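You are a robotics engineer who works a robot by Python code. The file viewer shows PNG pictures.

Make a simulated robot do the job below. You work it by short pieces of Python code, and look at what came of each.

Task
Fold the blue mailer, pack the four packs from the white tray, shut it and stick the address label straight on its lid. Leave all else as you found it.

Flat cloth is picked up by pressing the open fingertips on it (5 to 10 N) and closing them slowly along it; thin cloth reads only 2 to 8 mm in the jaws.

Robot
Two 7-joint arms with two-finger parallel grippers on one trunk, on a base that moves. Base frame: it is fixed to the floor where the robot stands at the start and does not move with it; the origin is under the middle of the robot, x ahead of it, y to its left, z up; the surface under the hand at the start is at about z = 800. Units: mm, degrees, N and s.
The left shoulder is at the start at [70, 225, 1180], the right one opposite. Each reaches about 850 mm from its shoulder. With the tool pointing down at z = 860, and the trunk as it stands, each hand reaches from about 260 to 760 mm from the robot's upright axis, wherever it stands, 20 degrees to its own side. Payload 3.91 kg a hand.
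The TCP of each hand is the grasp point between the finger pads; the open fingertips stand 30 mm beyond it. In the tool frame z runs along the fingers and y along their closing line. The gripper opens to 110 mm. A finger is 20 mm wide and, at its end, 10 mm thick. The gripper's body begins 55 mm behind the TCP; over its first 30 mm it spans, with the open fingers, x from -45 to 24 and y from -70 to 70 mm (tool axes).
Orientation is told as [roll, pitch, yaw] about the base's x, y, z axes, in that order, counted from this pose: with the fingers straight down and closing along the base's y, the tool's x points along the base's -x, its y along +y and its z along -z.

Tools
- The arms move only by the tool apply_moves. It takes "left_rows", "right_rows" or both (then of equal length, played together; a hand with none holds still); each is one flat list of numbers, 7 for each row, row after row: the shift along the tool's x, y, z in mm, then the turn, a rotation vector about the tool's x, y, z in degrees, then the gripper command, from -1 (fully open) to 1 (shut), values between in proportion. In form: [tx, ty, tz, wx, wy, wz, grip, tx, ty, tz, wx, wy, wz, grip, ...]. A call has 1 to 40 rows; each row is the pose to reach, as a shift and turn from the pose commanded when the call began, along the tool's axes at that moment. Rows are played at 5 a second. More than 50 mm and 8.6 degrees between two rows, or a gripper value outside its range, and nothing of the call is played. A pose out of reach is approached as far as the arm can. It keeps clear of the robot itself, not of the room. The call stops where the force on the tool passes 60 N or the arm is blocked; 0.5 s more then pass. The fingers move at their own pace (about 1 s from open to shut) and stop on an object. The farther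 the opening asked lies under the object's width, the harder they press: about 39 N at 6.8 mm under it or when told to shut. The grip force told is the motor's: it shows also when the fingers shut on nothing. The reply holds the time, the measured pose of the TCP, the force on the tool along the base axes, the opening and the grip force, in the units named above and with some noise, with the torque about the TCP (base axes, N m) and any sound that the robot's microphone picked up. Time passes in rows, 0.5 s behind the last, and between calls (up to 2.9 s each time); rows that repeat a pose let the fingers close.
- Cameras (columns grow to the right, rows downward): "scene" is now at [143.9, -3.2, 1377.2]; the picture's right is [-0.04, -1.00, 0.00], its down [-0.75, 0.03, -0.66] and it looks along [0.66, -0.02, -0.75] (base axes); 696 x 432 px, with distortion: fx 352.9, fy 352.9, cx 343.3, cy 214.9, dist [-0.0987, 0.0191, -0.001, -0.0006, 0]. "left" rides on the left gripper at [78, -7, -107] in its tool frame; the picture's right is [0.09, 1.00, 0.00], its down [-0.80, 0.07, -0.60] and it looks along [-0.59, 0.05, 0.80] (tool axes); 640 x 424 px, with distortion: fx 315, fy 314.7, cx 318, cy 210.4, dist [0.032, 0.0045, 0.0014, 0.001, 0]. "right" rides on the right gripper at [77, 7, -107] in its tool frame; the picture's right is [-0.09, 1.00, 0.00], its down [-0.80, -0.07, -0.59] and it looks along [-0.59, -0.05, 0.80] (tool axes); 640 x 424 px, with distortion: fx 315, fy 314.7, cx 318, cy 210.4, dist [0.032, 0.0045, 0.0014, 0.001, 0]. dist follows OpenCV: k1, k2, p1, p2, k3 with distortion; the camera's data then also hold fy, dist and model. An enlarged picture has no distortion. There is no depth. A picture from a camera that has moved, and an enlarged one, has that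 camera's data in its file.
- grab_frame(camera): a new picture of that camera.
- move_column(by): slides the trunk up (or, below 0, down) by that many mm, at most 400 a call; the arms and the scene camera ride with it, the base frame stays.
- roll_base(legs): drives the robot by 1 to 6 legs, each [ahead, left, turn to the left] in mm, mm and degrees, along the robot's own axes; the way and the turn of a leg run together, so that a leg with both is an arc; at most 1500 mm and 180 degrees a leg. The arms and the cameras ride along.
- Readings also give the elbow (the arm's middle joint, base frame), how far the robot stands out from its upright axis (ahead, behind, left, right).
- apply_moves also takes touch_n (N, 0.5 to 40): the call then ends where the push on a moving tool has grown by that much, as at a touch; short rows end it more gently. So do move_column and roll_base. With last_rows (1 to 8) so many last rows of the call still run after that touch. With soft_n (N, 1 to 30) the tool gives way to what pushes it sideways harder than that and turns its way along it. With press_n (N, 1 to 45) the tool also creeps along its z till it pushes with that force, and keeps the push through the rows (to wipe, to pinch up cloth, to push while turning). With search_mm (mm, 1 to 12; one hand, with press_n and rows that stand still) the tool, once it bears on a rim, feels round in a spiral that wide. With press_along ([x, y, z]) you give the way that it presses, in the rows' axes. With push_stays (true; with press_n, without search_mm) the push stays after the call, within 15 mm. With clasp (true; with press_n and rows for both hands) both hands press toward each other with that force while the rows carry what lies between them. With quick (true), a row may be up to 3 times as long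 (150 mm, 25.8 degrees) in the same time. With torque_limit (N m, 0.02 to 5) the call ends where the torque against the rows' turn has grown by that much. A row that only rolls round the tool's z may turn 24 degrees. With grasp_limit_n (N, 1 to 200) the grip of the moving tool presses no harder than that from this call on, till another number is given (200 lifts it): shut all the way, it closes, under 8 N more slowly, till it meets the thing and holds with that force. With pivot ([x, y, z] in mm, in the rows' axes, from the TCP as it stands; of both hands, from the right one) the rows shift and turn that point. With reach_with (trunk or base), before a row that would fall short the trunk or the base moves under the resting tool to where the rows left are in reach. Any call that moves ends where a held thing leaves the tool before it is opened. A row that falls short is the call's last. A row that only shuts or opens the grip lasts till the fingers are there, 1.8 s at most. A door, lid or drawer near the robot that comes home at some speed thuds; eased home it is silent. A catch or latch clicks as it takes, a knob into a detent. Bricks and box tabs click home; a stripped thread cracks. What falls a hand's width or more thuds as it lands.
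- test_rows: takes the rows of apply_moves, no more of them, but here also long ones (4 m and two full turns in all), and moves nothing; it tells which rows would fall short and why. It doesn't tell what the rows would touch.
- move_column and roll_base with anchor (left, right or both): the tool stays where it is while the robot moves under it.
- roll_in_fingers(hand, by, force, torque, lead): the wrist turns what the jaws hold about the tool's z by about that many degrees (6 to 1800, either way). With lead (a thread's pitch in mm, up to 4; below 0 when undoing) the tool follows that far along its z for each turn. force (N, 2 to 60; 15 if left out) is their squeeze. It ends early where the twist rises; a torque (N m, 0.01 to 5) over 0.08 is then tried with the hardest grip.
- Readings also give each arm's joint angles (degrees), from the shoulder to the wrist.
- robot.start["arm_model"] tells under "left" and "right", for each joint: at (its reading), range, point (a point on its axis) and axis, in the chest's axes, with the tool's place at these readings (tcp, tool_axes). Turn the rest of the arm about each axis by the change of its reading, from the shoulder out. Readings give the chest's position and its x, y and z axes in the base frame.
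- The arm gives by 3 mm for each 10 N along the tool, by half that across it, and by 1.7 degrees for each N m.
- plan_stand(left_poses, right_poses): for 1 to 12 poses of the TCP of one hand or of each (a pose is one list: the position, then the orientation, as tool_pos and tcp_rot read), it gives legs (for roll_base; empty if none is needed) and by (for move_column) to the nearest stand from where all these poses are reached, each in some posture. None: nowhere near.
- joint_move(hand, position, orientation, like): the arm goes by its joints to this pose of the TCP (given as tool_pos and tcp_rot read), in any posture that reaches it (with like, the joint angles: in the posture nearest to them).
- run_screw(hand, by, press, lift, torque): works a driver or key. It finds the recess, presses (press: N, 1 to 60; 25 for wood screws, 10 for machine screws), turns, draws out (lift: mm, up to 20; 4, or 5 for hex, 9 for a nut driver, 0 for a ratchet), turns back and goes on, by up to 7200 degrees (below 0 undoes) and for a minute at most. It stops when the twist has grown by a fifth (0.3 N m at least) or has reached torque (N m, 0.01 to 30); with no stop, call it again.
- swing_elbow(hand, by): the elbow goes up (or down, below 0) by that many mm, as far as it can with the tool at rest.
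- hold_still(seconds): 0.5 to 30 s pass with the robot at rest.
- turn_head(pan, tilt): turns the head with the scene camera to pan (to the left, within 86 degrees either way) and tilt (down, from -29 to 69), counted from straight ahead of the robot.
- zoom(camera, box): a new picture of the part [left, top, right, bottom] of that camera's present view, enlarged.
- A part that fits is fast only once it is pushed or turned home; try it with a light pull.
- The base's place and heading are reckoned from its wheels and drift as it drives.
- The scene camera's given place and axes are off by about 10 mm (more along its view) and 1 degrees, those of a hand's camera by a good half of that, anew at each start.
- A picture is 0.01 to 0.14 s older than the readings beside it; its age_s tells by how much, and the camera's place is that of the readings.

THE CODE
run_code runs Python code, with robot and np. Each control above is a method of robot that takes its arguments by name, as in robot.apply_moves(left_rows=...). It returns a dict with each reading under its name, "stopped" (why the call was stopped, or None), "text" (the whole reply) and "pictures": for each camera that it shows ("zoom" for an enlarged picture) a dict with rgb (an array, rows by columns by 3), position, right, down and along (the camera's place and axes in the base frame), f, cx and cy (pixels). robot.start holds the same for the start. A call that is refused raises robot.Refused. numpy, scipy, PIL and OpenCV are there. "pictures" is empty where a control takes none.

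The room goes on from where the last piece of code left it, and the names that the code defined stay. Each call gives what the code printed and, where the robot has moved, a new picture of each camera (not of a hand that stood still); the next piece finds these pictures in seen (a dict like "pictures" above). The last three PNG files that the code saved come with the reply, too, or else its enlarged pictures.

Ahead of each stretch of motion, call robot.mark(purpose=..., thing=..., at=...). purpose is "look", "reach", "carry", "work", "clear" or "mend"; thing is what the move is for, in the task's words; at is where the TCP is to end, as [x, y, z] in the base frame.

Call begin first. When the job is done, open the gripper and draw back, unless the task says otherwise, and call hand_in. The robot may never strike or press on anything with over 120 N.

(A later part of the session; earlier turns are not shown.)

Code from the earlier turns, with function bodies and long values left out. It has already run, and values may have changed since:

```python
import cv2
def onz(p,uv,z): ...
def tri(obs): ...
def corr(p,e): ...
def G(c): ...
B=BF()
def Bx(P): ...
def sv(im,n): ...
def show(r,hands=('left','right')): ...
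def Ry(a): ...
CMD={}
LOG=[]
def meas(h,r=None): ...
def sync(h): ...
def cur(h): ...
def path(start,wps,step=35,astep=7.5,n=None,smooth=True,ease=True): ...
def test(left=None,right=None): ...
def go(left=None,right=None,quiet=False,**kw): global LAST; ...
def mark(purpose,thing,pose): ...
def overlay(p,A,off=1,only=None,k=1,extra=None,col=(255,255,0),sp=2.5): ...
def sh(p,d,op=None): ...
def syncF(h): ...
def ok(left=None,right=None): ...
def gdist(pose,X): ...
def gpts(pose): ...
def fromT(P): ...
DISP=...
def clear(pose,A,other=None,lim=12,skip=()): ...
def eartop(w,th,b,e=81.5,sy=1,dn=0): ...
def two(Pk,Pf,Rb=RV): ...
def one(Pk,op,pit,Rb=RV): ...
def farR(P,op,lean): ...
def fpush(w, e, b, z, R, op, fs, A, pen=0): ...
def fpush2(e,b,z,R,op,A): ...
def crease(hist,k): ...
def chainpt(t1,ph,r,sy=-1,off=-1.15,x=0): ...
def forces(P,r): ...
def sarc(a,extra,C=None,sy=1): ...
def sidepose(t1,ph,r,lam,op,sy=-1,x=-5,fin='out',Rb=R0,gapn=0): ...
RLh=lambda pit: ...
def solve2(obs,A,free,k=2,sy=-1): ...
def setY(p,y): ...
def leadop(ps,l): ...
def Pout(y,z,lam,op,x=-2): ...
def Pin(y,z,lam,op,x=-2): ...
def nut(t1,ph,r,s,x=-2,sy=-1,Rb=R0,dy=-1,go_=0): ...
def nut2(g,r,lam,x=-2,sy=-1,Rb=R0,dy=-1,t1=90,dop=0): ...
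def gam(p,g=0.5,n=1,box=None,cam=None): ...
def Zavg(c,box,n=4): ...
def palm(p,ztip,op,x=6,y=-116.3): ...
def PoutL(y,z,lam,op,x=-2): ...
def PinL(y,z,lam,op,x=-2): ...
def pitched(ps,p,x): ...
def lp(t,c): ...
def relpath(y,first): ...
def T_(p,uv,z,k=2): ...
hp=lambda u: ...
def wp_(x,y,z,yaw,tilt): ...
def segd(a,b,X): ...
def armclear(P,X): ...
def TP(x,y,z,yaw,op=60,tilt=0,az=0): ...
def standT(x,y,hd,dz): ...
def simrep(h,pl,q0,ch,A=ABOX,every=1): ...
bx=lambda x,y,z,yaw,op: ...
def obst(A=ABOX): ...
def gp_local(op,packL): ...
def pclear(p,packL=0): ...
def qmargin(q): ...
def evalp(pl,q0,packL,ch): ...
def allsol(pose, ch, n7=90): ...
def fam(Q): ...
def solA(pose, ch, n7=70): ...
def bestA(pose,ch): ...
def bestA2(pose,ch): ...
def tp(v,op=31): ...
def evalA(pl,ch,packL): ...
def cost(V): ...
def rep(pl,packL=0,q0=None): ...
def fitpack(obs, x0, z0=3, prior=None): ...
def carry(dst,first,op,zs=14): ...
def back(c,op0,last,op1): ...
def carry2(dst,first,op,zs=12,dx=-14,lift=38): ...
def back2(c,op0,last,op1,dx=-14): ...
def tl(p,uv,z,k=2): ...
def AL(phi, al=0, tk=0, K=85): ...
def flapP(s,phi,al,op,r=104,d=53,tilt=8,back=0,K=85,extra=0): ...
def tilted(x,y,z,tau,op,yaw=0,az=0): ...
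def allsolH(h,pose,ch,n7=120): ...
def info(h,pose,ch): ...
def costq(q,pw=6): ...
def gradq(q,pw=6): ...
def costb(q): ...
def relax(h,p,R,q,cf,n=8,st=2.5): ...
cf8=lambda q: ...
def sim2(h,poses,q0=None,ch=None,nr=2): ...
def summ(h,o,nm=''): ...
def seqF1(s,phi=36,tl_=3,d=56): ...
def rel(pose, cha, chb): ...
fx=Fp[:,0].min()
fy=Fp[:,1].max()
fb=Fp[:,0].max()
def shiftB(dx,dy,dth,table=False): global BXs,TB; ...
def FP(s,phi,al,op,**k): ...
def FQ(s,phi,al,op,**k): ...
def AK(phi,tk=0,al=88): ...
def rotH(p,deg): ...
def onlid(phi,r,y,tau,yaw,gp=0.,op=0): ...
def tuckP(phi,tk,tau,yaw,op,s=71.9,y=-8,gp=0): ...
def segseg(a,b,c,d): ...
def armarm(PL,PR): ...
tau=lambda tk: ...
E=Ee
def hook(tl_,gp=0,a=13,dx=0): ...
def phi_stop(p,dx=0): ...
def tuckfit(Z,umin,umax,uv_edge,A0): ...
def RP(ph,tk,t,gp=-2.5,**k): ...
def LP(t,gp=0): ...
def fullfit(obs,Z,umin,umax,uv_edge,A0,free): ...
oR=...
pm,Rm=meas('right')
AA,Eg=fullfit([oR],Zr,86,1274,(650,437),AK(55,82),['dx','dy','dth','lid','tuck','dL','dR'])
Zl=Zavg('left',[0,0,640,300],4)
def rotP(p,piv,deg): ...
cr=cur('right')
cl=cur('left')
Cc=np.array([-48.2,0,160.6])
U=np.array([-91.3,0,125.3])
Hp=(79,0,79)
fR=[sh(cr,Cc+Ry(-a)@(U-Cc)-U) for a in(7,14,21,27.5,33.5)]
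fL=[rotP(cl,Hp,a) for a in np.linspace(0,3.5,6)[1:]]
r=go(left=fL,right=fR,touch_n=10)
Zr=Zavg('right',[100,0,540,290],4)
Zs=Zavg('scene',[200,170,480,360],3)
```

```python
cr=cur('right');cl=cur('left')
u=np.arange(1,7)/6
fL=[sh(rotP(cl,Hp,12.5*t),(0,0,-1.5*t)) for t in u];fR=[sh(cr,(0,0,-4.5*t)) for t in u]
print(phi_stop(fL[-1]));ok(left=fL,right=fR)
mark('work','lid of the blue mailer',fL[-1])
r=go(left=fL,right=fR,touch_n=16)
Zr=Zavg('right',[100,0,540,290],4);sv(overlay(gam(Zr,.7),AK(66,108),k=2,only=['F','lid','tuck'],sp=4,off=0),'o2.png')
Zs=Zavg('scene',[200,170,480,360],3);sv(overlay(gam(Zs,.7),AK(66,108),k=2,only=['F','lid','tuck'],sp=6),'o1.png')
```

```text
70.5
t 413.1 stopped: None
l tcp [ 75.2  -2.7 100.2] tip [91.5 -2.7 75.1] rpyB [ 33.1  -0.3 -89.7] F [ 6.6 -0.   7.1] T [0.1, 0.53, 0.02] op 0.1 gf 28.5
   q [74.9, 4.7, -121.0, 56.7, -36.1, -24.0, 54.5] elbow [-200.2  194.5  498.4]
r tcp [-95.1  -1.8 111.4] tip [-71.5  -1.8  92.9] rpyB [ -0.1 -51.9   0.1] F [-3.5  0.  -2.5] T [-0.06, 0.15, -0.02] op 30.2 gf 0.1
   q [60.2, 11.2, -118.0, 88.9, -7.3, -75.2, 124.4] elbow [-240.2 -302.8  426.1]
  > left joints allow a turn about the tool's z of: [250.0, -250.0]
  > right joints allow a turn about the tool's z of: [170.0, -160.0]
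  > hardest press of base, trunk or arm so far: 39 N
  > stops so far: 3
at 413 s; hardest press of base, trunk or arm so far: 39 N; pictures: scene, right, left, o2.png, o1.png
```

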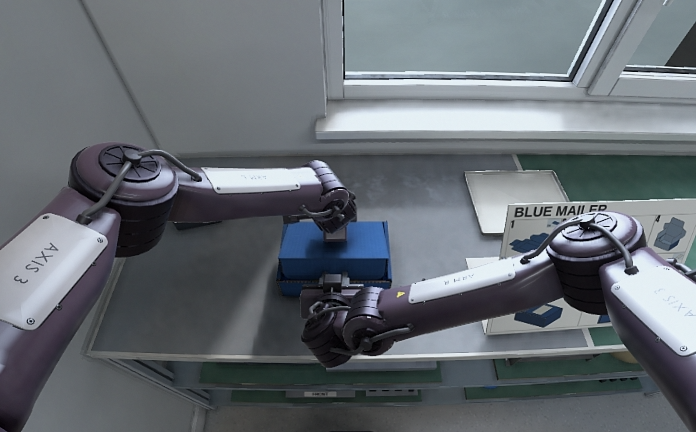

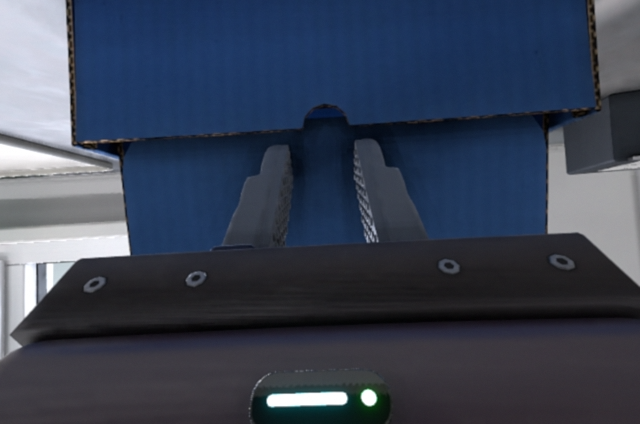

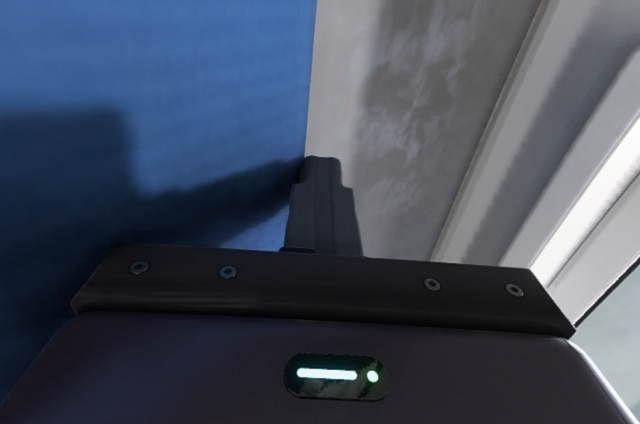

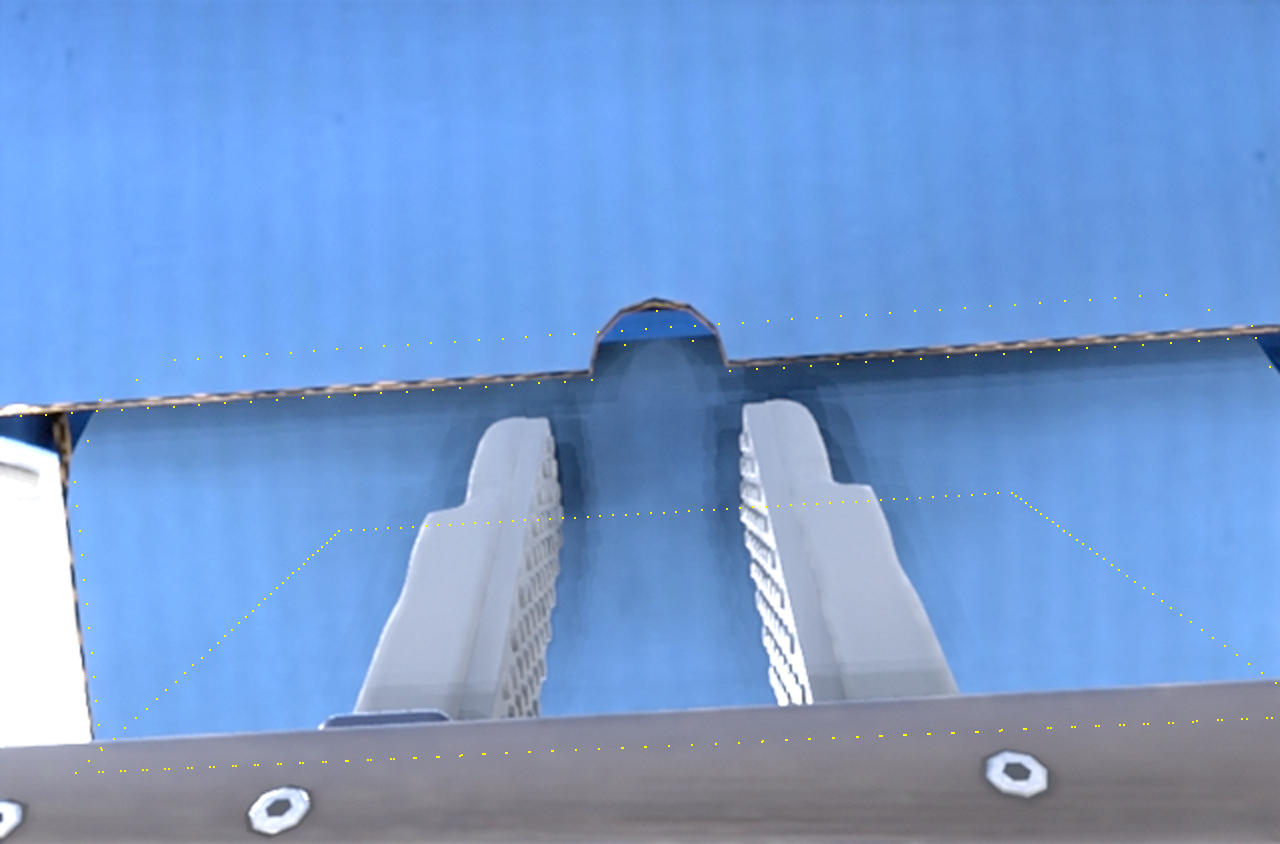

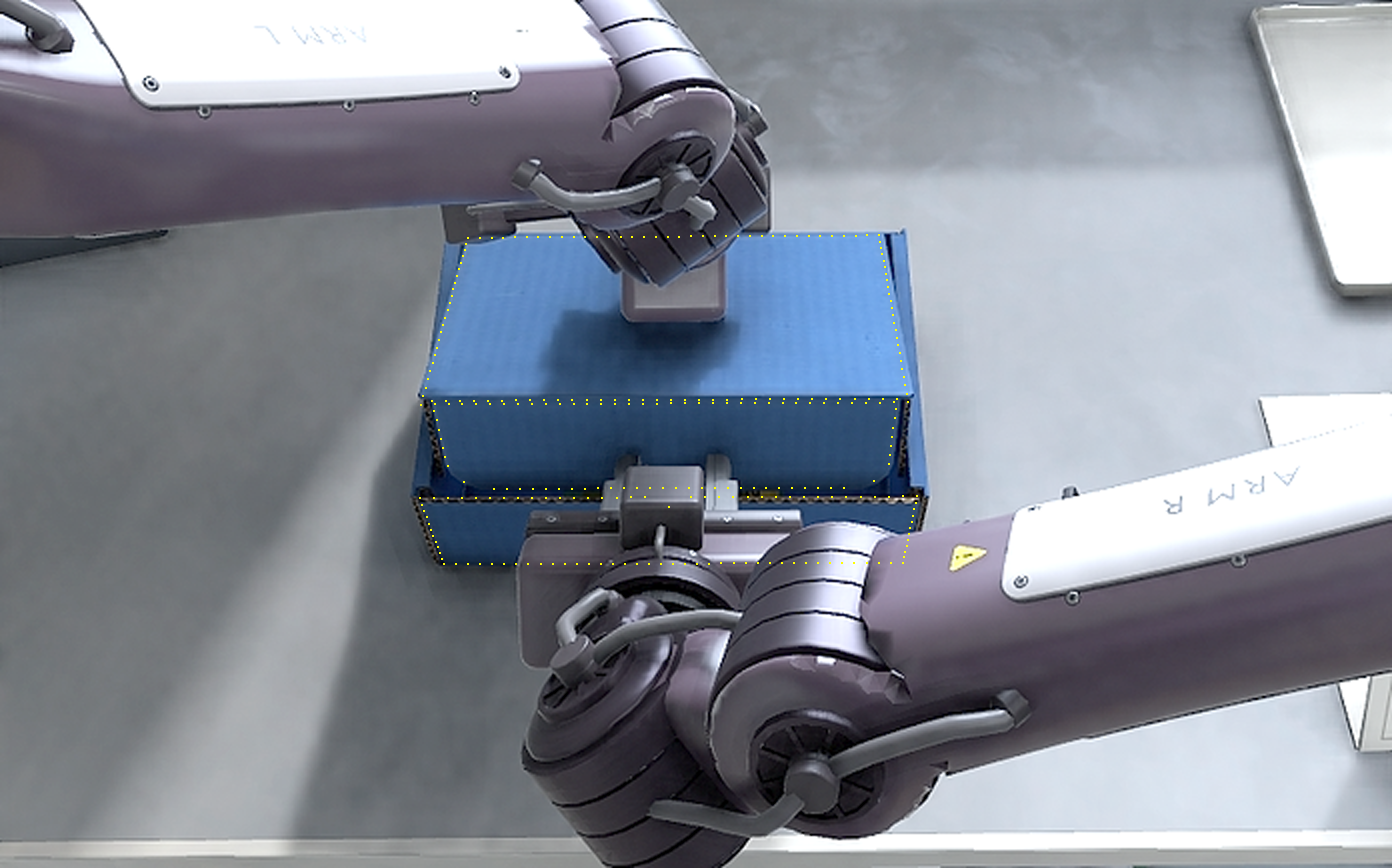

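```python
cr=cur('right');cl=cur('left')
Rsb=tilted(-150,-165,165,35,6,10)
fR=path(cr,[sh(cr,(-28,-4,10)),sh(cr,(-62,-60,40)),Rsb],n=11)
u=np.array([.06,.12,.19,.27,.36,.46,.57,.69,.81,.92,1])
fL=[rotP(cl,(80,0,79),17*t) for t in u];print(phi_stop(fL[-1]))
oL=sim2('left',fL);oR=sim2('right',fR);summ('left',oL);summ('right',oR);print([round(armarm(a[3],b[3])) for a,b in zip(oL,oR)],[round(gdist(a,gpts(b))[0]) for a,b in zip(fL,fR)]);ok(left=fL,right=fR)
mark('work','lid of the blue mailer',fL[-1])
r=go(left=fL,right=fR)
Zs=Zavg('scene',[200,170,480,360],3);sv(overlay(gam(Zs,.7),AK(83,93),k=2,only=['F','lid'],sp=6),'o1.png')
```

```text
88.0
    l  err 0.2 mg 28 qend [56, 14, -103, 62, -4, -47, 16] elb y 196.0 243.0 z 417.0 board 266
    r  err 0.2 mg 17 qend [24, 53, -66, 127, -27, -71, 91] elb y -489.0 -307.0 z 410.0 board 221
[83, 92, 99, 106, 112, 114, 117, 122, 128, 136, 144] [61, 66, 66, 64, 64, 64, 66, 67, 72, 78, 85]
t 416.3 stopped: None
l tcp [68.3 -5.2 97.9] tip [91.2 -5.2 78.6] rpyB [ 49.9   0.  -89.9] F [0.6 1.4 5.7] T [0.03, 0.3, -0.1] op 0.1 gf 28.6
   q [72.1, 6.8, -127.0, 63.8, -19.0, -43.6, 51.5] elbow [-208.6  209.   477.3]
r tcp [-166.  -166.   189.3] tip [-148.8 -165.8  164.8] rpyB [ -6.8 -34.5  12.3] F [-0.   0.5 -0.2] T [0.0, -0.01, 0.02] op 5.3 gf 0.0
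   q [44.4, 52.8, -83.6, 126.1, -42.0, -68.6, 115.8] elbow [-350.3 -489.9  443.5]
  > left joints allow a turn about the tool's z of: [250.0, -250.0]
  > right joints allow a turn about the tool's z of: [210.0, -350.0]
  > hardest press of base, trunk or arm so far: 39 N
  > stops so far: 3
at 416 s; hardest press of base, trunk or arm so far: 39 N; pictures: scene, right, left, o1.png
```

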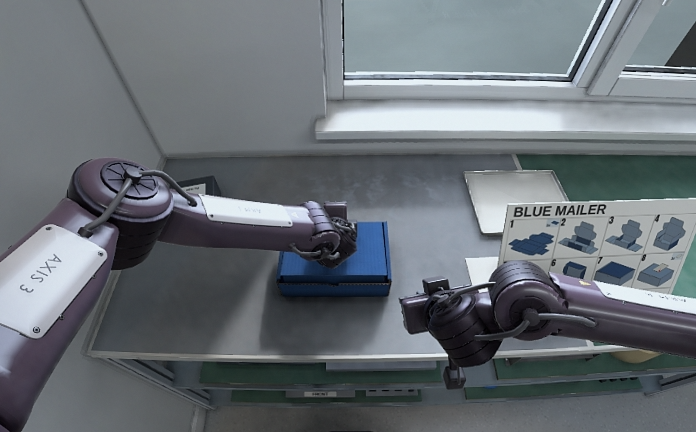

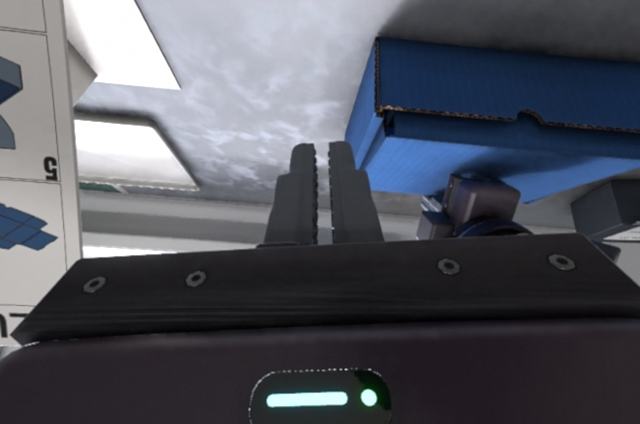

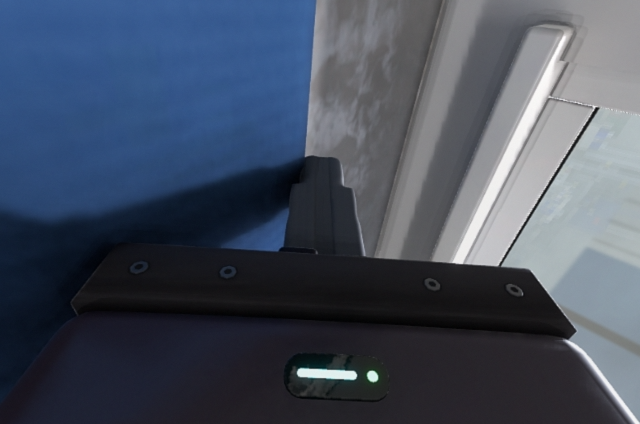

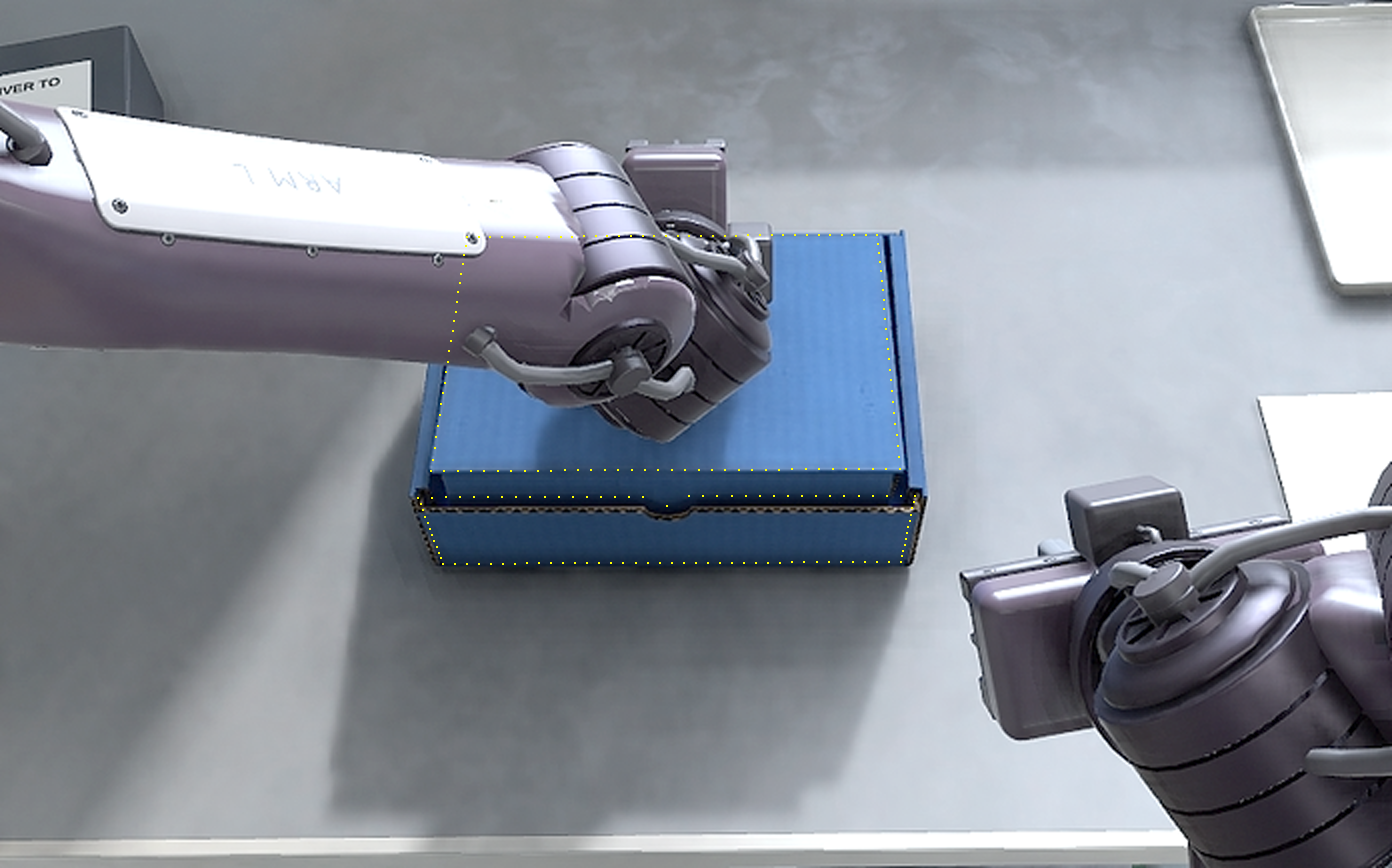

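```python
cl=cur('left')
fL=[rotP(cl,(80,0,79),a) for a in(2.5,5,7.5,9.5,11.5)];ok(left=fL)
r=go(left=fL,touch_n=8)
Zs=Zavg('scene',[240,200,440,330],4);sv(overlay(gam(Zs,.7),AK(90,90),k=2,only=['F','lid'],sp=6),'o1.png')
Zr=Zavg('right',[310,0,640,220],4);sv(overlay(gam(Zr,.6),AK(90,90),k=2,only=['F','lid'],sp=6,off=0),'o2.png')
```

```text
t 418.0 stopped: stopped in row 5 (left hand): the force on the tool changed by as much as was asked; the commanded pose now lies on the row's line, as far along as the tool got
l tcp [68.1 -6.8 97.9] tip [93.9 -6.8 82.5] rpyB [ 59.1   0.1 -90. ] F [-0.4  0.1  3.2] T [-0.0, 0.26, -0.06] op 0.1 gf 28.5
   q [69.1, 6.4, -130.8, 63.4, -5.5, -52.1, 45.1] elbow [-214.1  204.9  466. ]
  > left joints allow a turn about the tool's z of: [240.0, -250.0]
  > hardest press of base, trunk or arm so far: 39 N
  > stops so far: 3
  > stopped in row 5 (left hand): the force on the tool changed by as much as was asked; the commanded pose now lies on the row's line, as far along as the tool got
at 418 s; hardest press of base, trunk or arm so far: 39 N; pictures: scene, left, o1.png, o2.png
```

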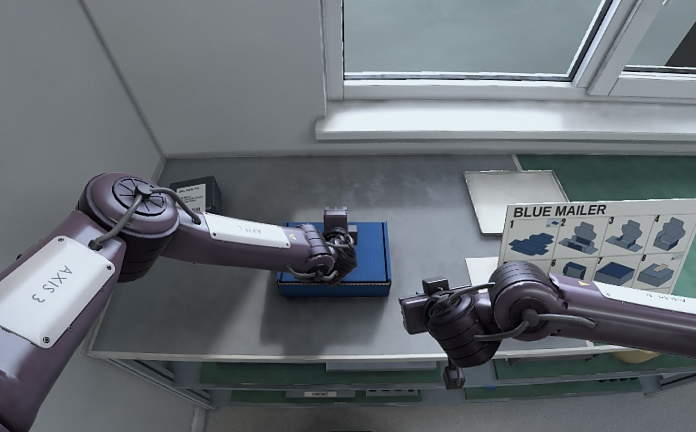

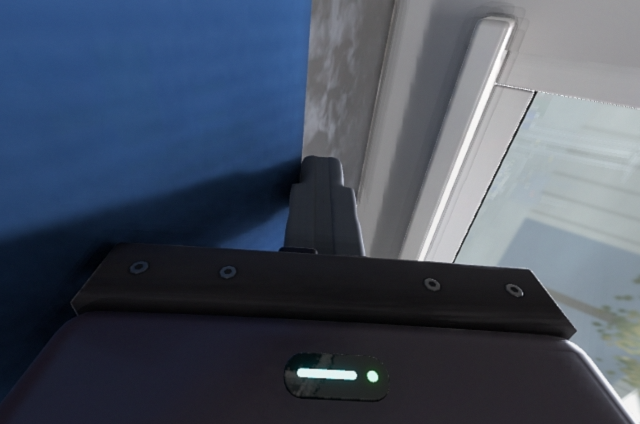

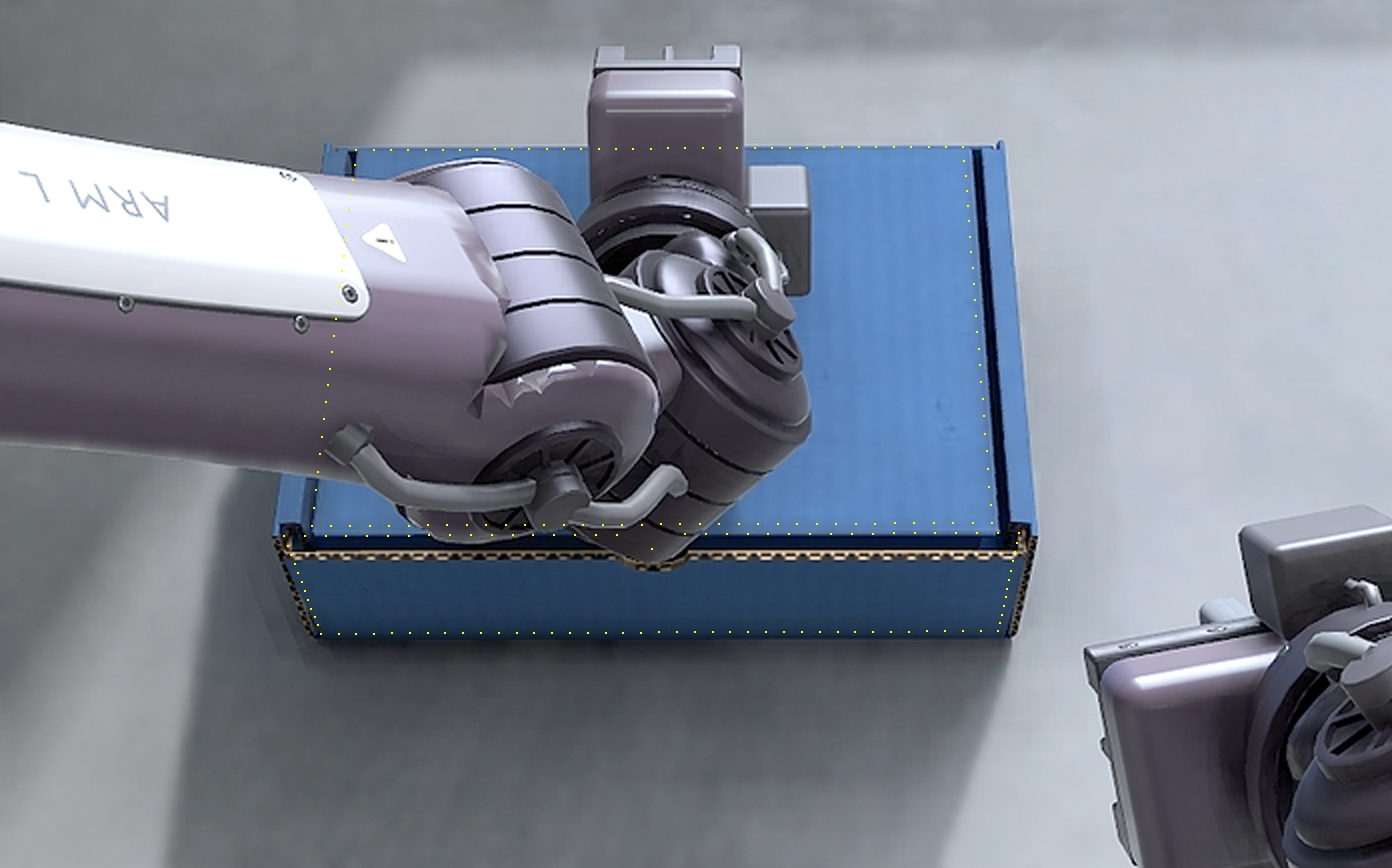

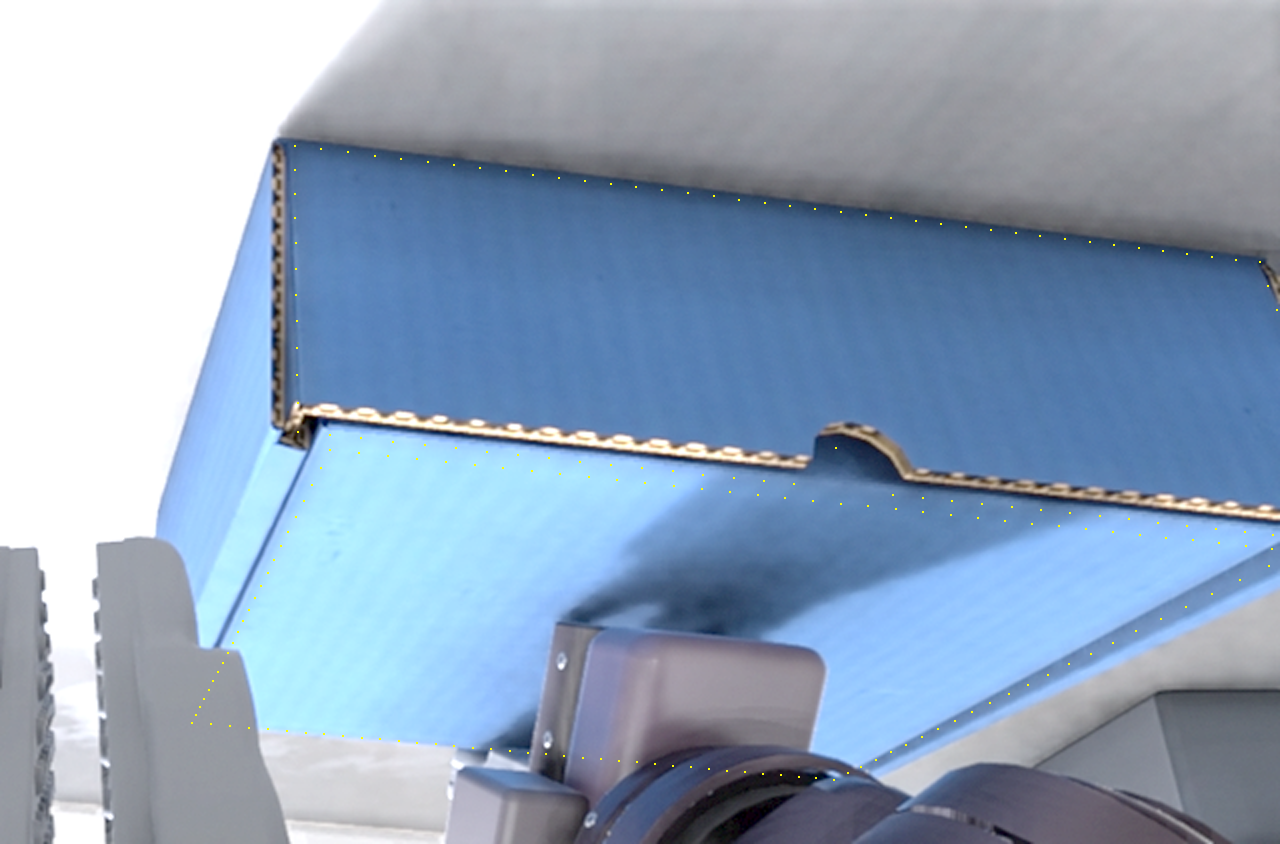

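```python
oS=(Zs,[('K',(153.3,117.4),(328,146)),('K',(153.3,-117.4),(998,143)),('lid',(302.2,109.2),(312,536)),('lid',(302.2,-109.2),(998,536)),('F',(fb,fy),(318,634)),('F',(fb,-fy),(1008,634)),('F',(fx,fy),(289,553)),('F',(fx,-fy),(1020,553)),('F',(-143.9,0),(654,567))])
oR=(Zr,[('F',(fx,-fy),(303,410)),('F',(fb,-fy),(290,143)),('F',(fb,fy),(1260,260)),('F',(fx,-10.9),(808,461)),('F',(fx,10.9),(910,476))])
for o,fr in(([oS],['dx','dy','dth','K','lid','F']),([oR],['dx','dy','dth','F']),([oS,oR],['dx','dy','dth','K','lid','F'])): s_=solve2(o,AK(90,90),fr)
```

```text
{'dx': -0.2, 'dy': -1.5, 'dth': -0.2, 'K': 90.5, 'lid': 92.3, 'F': 84.8} res [ 9.  3. -8.  4.  5. -1. -4. -2.  5.  1. -7.  0. -4.  1.  4. -0.  0. -2.]
{'dx': -0.6, 'dy': -0.7, 'dth': 0.1, 'F': 84.7} res [-2.  0.  1. -0. -1. -1.  2.  3.  0. -1.]
{'dx': -0.6, 'dy': -1.1, 'dth': -0.1, 'K': 90.2, 'lid': 92.7, 'F': 84.9} res [ 7.  3. -9.  3.  5. -1. -5. -2.  4.  2. -7.  1. -5.  2.  3.  1. -0. -1. -2. -1.  0. -2. -3. -0.  1.  3. -1. -1.]
at 418 s; hardest press of base, trunk or arm so far: 39 N; pictures: none, as the robot has not moved
```

```python
shiftB(-0.6,-1.1,-0.1);sync('left');cl=cur('left')
p1=sh(cl,(-18,45,48),12)
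fL=[sh(cl,(0,0,3)),sh(cl,(-1,1,9)),sh(cl,(-4,8,20)),sh(cl,(-10,24,35),6),p1];ok(left=fL)
mark('clear','lid of the blue mailer',p1)
r=go(left=fL)
Zr=Zavg('right',[310,0,640,220],4);sv(overlay(gam(Zr,.6),{**AK(92.7,90),'F':85},k=2,only=['F','lid'],sp=6,off=-1.4),'o2.png')
Zs=Zavg('scene',[240,200,440,330],4);sv(overlay(gam(Zs,.7),{**AK(92.7,90),'F':85},k=2,only=['F','lid'],sp=6),'o1.png')
```

```text
t 420.2 stopped: None
l tcp [ 49.8  41.4 142.1] tip [ 75.9  41.6 127.2] rpyB [ 60.3   0.  -89.5] F [-0.   0.5 -0.9] T [0.0, 0.0, -0.01] op 12.2 gf 0.1
   q [77.7, 17.0, -133.3, 81.4, -3.0, -57.7, 44.0] elbow [-207.9  260.8  508.5]
  > left joints allow a turn about the tool's z of: [240.0, -260.0]
  > hardest press of base, trunk or arm so far: 39 N
  > stops so far: 3
at 420 s; hardest press of base, trunk or arm so far: 39 N; pictures: scene, left, o2.png, o1.png
```

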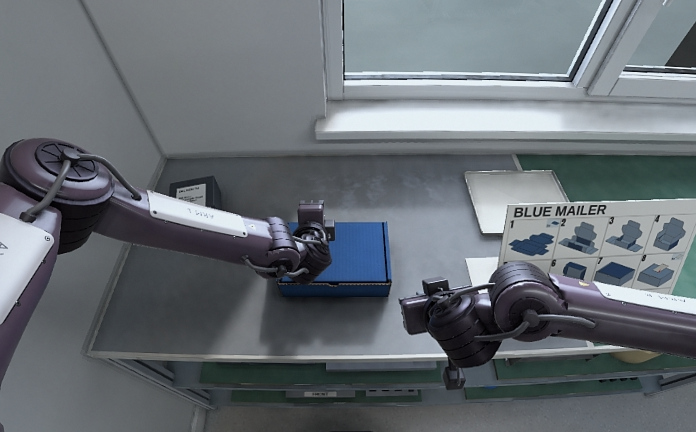

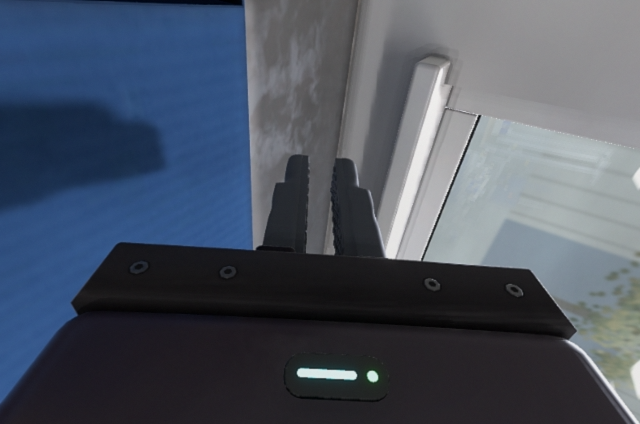

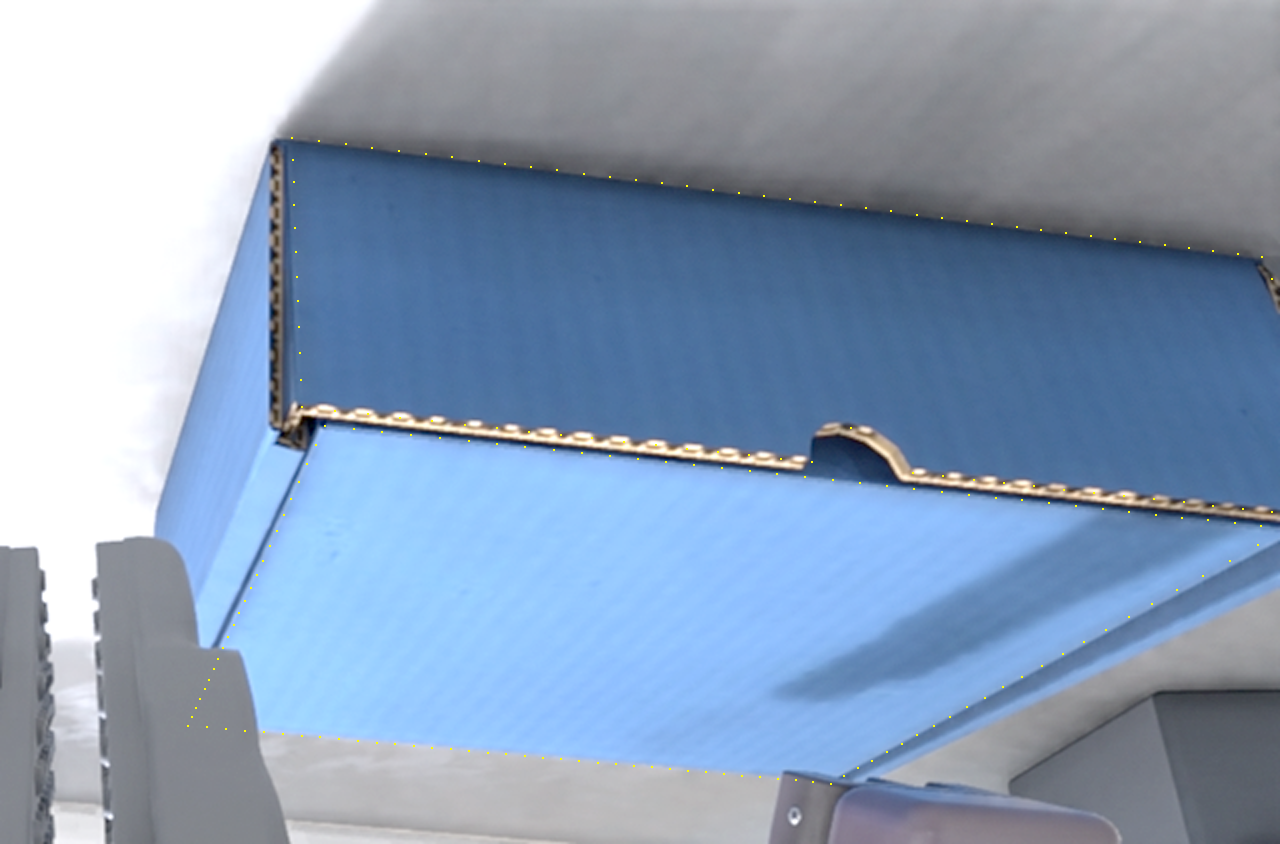

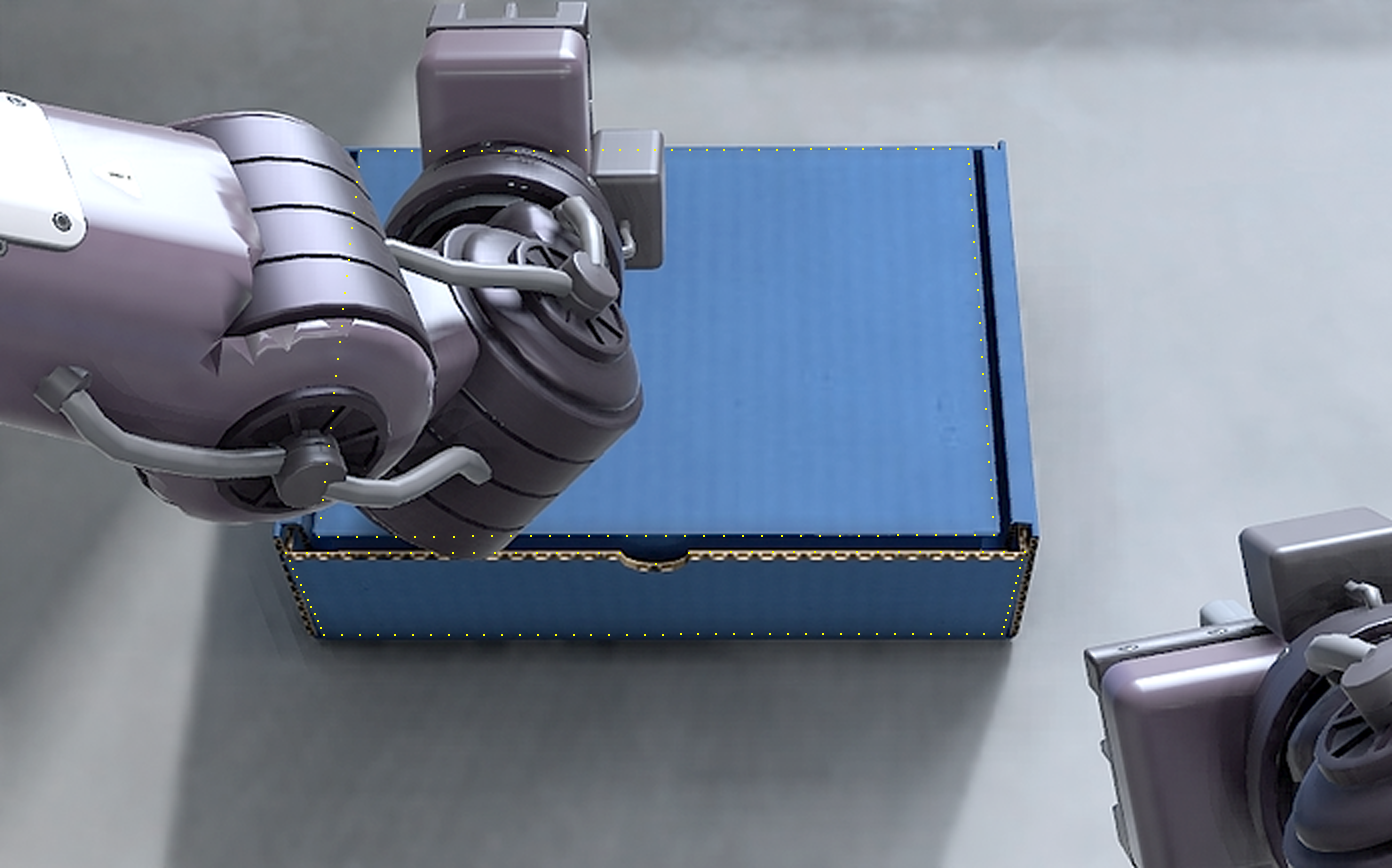

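```python
for i in range(len(LOG)-18,len(LOG)): print(i,LOG[i]['time'],list(LOG[i]['pictures'].keys()))
def stored(t,c):
    r_=[x for x in LOG if abs(x['time']-t)<.06][0];return corr(r_['pictures'][c],E[c])
def crop(p,box,k=6,g=.8):
    im=gam(p,g)['rgb'][box[1]:box[3],box[0]:box[2]];return cv2.resize(im,None,fx=k,fy=k,interpolation=cv2.INTER_CUBIC)
try:
    pA=stored(382.2,'left');pB=stored(387.0,'left');pS=stored(382.2,'scene')
    sv(crop(pA,(440,195,620,315),6),'a.png');sv(crop(pB,(430,125,610,245),6),'b.png');sv(crop(pS,(150,165,250,240),10),'c.png')
except Exception as e: print('ERR',repr(e))
```

```text
127 369.5 []
128 377.7 []
129 378.7 []
130 382.2 []
131 387.0 []
132 388.2 []
133 393.0 []
134 397.3 []
135 399.6 []
136 402.0 []
137 403.5 []
138 407.4 []
139 409.8 []
140 411.4 []
141 413.1 []
142 416.3 []
143 418.0 []
144 420.2 []
ERR KeyError('left')
at 420 s; hardest press of base, trunk or arm so far: 39 N; pictures: none, as the robot has not moved
```

```python
ps=G('scene');pl_now=G('left');pm,Rm=meas('left')
def recon(r_):
    p2,R2=meas('left',r_);Q=R2@Rm.T;q_=dict(pl_now);q_['position']=p2+Q@(np.array(pl_now['position'])-pm)
    for k in('right','down','along'):q_[k]=Q@np.array(pl_now[k])
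    return q_
pA=recon(LOG[130]);pB=recon(LOG[131])
for nm,s,a,b in(('near-right',(206,217),(505,229),(497,193)),('near-left',(175,223),(585,223),(580,194))):
    for obs in([(ps,s),(pA,a)],[(ps,s),(pB,b)],[(ps,s),(pA,a),(pB,b)]):
        X,e=tri(obs);print(nm,Bx(X),np.round(e,1))
for uv in[(205,183),(178,188)]:print(Bx(onz(ps,uv,B.c[2]+72)[0]))
D=fromT(DISP);print(D.min(0),D.max(0))
Z=Zavg('scene',[150,160,250,240],5);sv(cv2.resize(gam(Z,.8)['rgb'],None,fx=2,fy=2,interpolation=cv2.INTER_CUBIC),'c.png')
```

```text
near-right [ 93.4 313.8  78.3] [0.2 0.2]
near-right [ 95.3 315.2  75.4] [0.1 0.1]
near-right [ 95.3 315.5  75.6] [0.3 0.6 0.2]
near-left [ 77.1 388.6  76.2] [0.1 0.1]
near-left [ 78.7 391.4  72.6] [1. 1.]
near-left [ 78.9 391.8  72.7] [1.1 0.6 1. ]
[210.5 347.2  72. ]
[193.9 417.1  72. ]
[137.  283.5   0.4] [273.3 424.2  75.4]
at 420 s; hardest press of base, trunk or arm so far: 39 N; pictures: c.png
```

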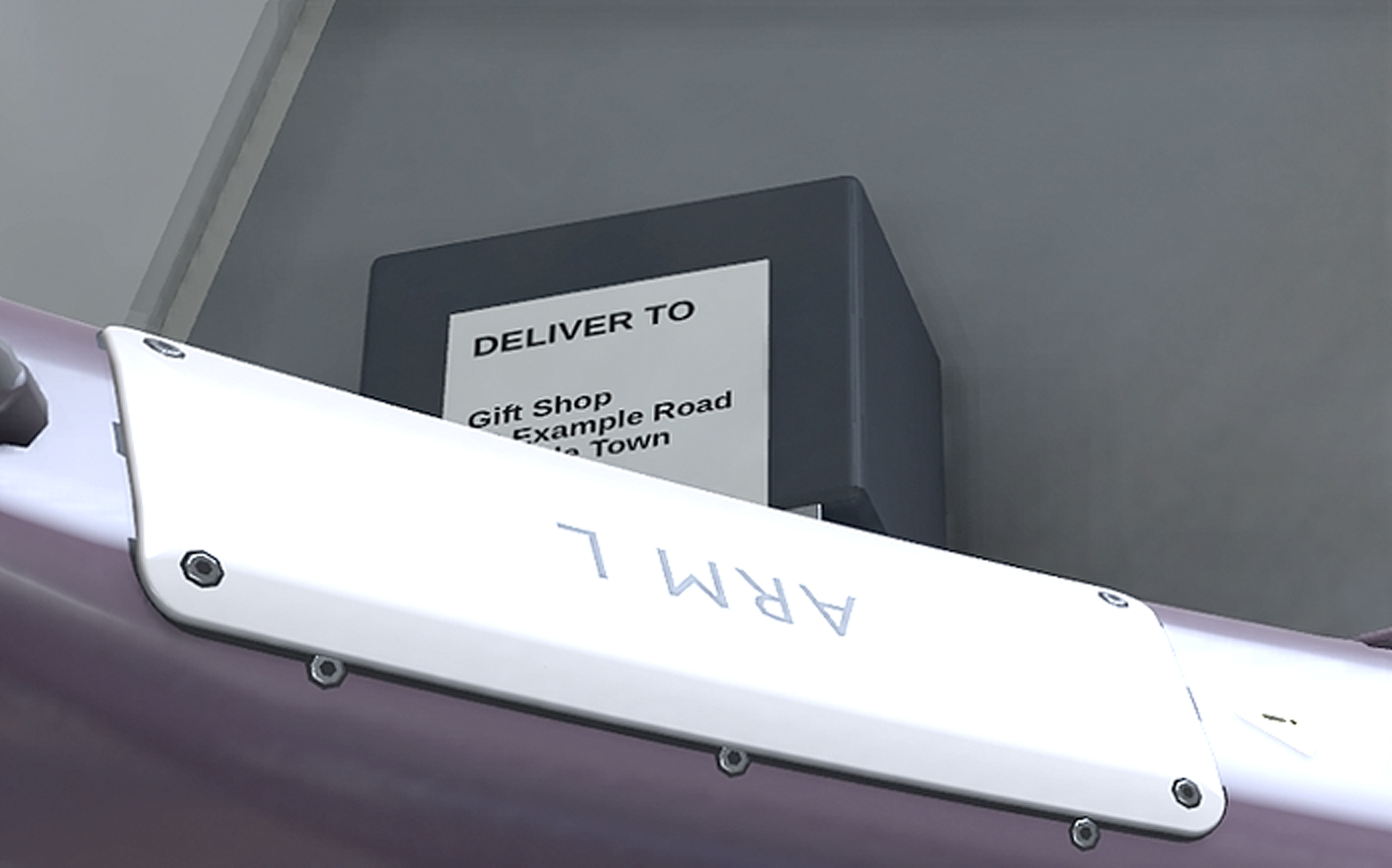

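```python
dL_=np.array([np.cos(np.radians(14)),np.sin(np.radians(14)),0]);Ne=np.array([87,353,75.])
def LB(a,dz,tl_,op,az=14,base=None): return tilted(*((Ne if base is None else base)+a*np.array([np.cos(np.radians(az)),np.sin(np.radians(az)),0])+[0,0,dz]),tl_,op,az-90,az)
sync('left');cl=cur('left')
for tl_ in(70,80,88):
    pre=LB(-40,40/np.tan(np.radians(tl_)),tl_,26)
    pl=path(cl,[tilted(50,200,125,68,20,-84,6),pre],step=35)
    nxt=[LB(18,0,tl_,26),LB(10,40,tl_,0)]+path(LB(10,40,tl_,0),[tilted(-35,0,110,70,0,-90)])
    o=sim2('left',pl+nxt);summ('left',o,str(tl_));print([round(qmargin(x[0])) for x in o]);print([clear(p,{**AK(92.7,90),'F':85},lim=30) for p in pl+nxt[:1]]);test(left=pl+nxt)
```

```text
l 70 err 0.1 mg 3 qend [28, 19, -97, 79, 67, -41, -48] elb y 267.0 396.0 z 326.0 board 288
[12, 8, 3, 6, 5, 6, 9, 13, 16, 25, 27, 30, 32, 35, 36, 33, 29, 25, 22, 19, 18, 17]
['', '', 'sL/body:30 iL/body:30', '', '', '', '', '', '', '']
test: every row is in reach
    l 80 err 0.0 mg 3 qend [26, 19, -93, 79, 66, -39, -50] elb y 267.0 370.0 z 321.0 board 288
[11, 8, 3, 6, 3, 6, 8, 11, 15, 23, 25, 28, 31, 29, 27, 25, 23, 21, 19, 18, 18, 18]
['', '', 'sL/body:30 iL/body:30', '', '', '', '', '', '', '']
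test: every row is in reach
    l 88 err 0.2 mg 3 qend [18, 18, -82, 80, 63, -32, -57] elb y 262.0 359.0 z 307.0 board 288
[11, 7, 3, 5, 8, 6, 8, 12, 17, 12, 26, 24, 23, 22, 21, 21, 20, 20, 20, 20, 21, 21]
['', '', 'sL/body:30 iL/body:30', '', '', '', '', '', 'table:21', 'table:20']
test: every row is in reach
at 420 s; hardest press of base, trunk or arm so far: 39 N; pictures: scene
```

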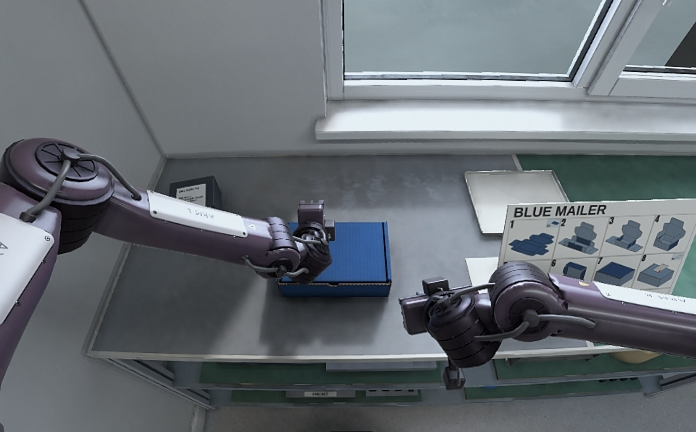

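```python
pre=LB(-40,6,80,26)
pl=path(cl,[tilted(50,200,130,68,20,-84,6),pre],step=33);ok(left=pl)
mark('reach','address label',LB(18,0,80,26))
r=go(left=pl)
Zs=Zavg('scene',[140,165,260,260],5);sv(cv2.resize(gam(Zs,.8)['rgb'],None,fx=2,fy=2,interpolation=cv2.INTER_CUBIC),'c.png')
Zl=Zavg('left',[130,0,510,250],5);sv(cv2.resize(gam(Zl,.7)['rgb'],None,fx=2,fy=2,interpolation=cv2.INTER_CUBIC),'a.png')
```

```text
t 423.4 stopped: None
l tcp [ 19.  336.5  86.6] tip [ 47.7 343.6  81.3] rpyB [ 79.9  -0.2 -76.2] F [-0.  -0.2 -0.2] T [-0.02, -0.04, 0.01] op 25.7 gf 0.0
   q [44.2, 39.1, -121.3, 56.2, 58.0, -40.3, 5.2] elbow [-324.4  364.2  400.8]
  > left joints allow a turn about the tool's z of: [190.0, -280.0]
  > hardest press of base, trunk or arm so far: 39 N
  > stops so far: 3
at 423 s; hardest press of base, trunk or arm so far: 39 N; pictures: scene, left, c.png, a.png
```

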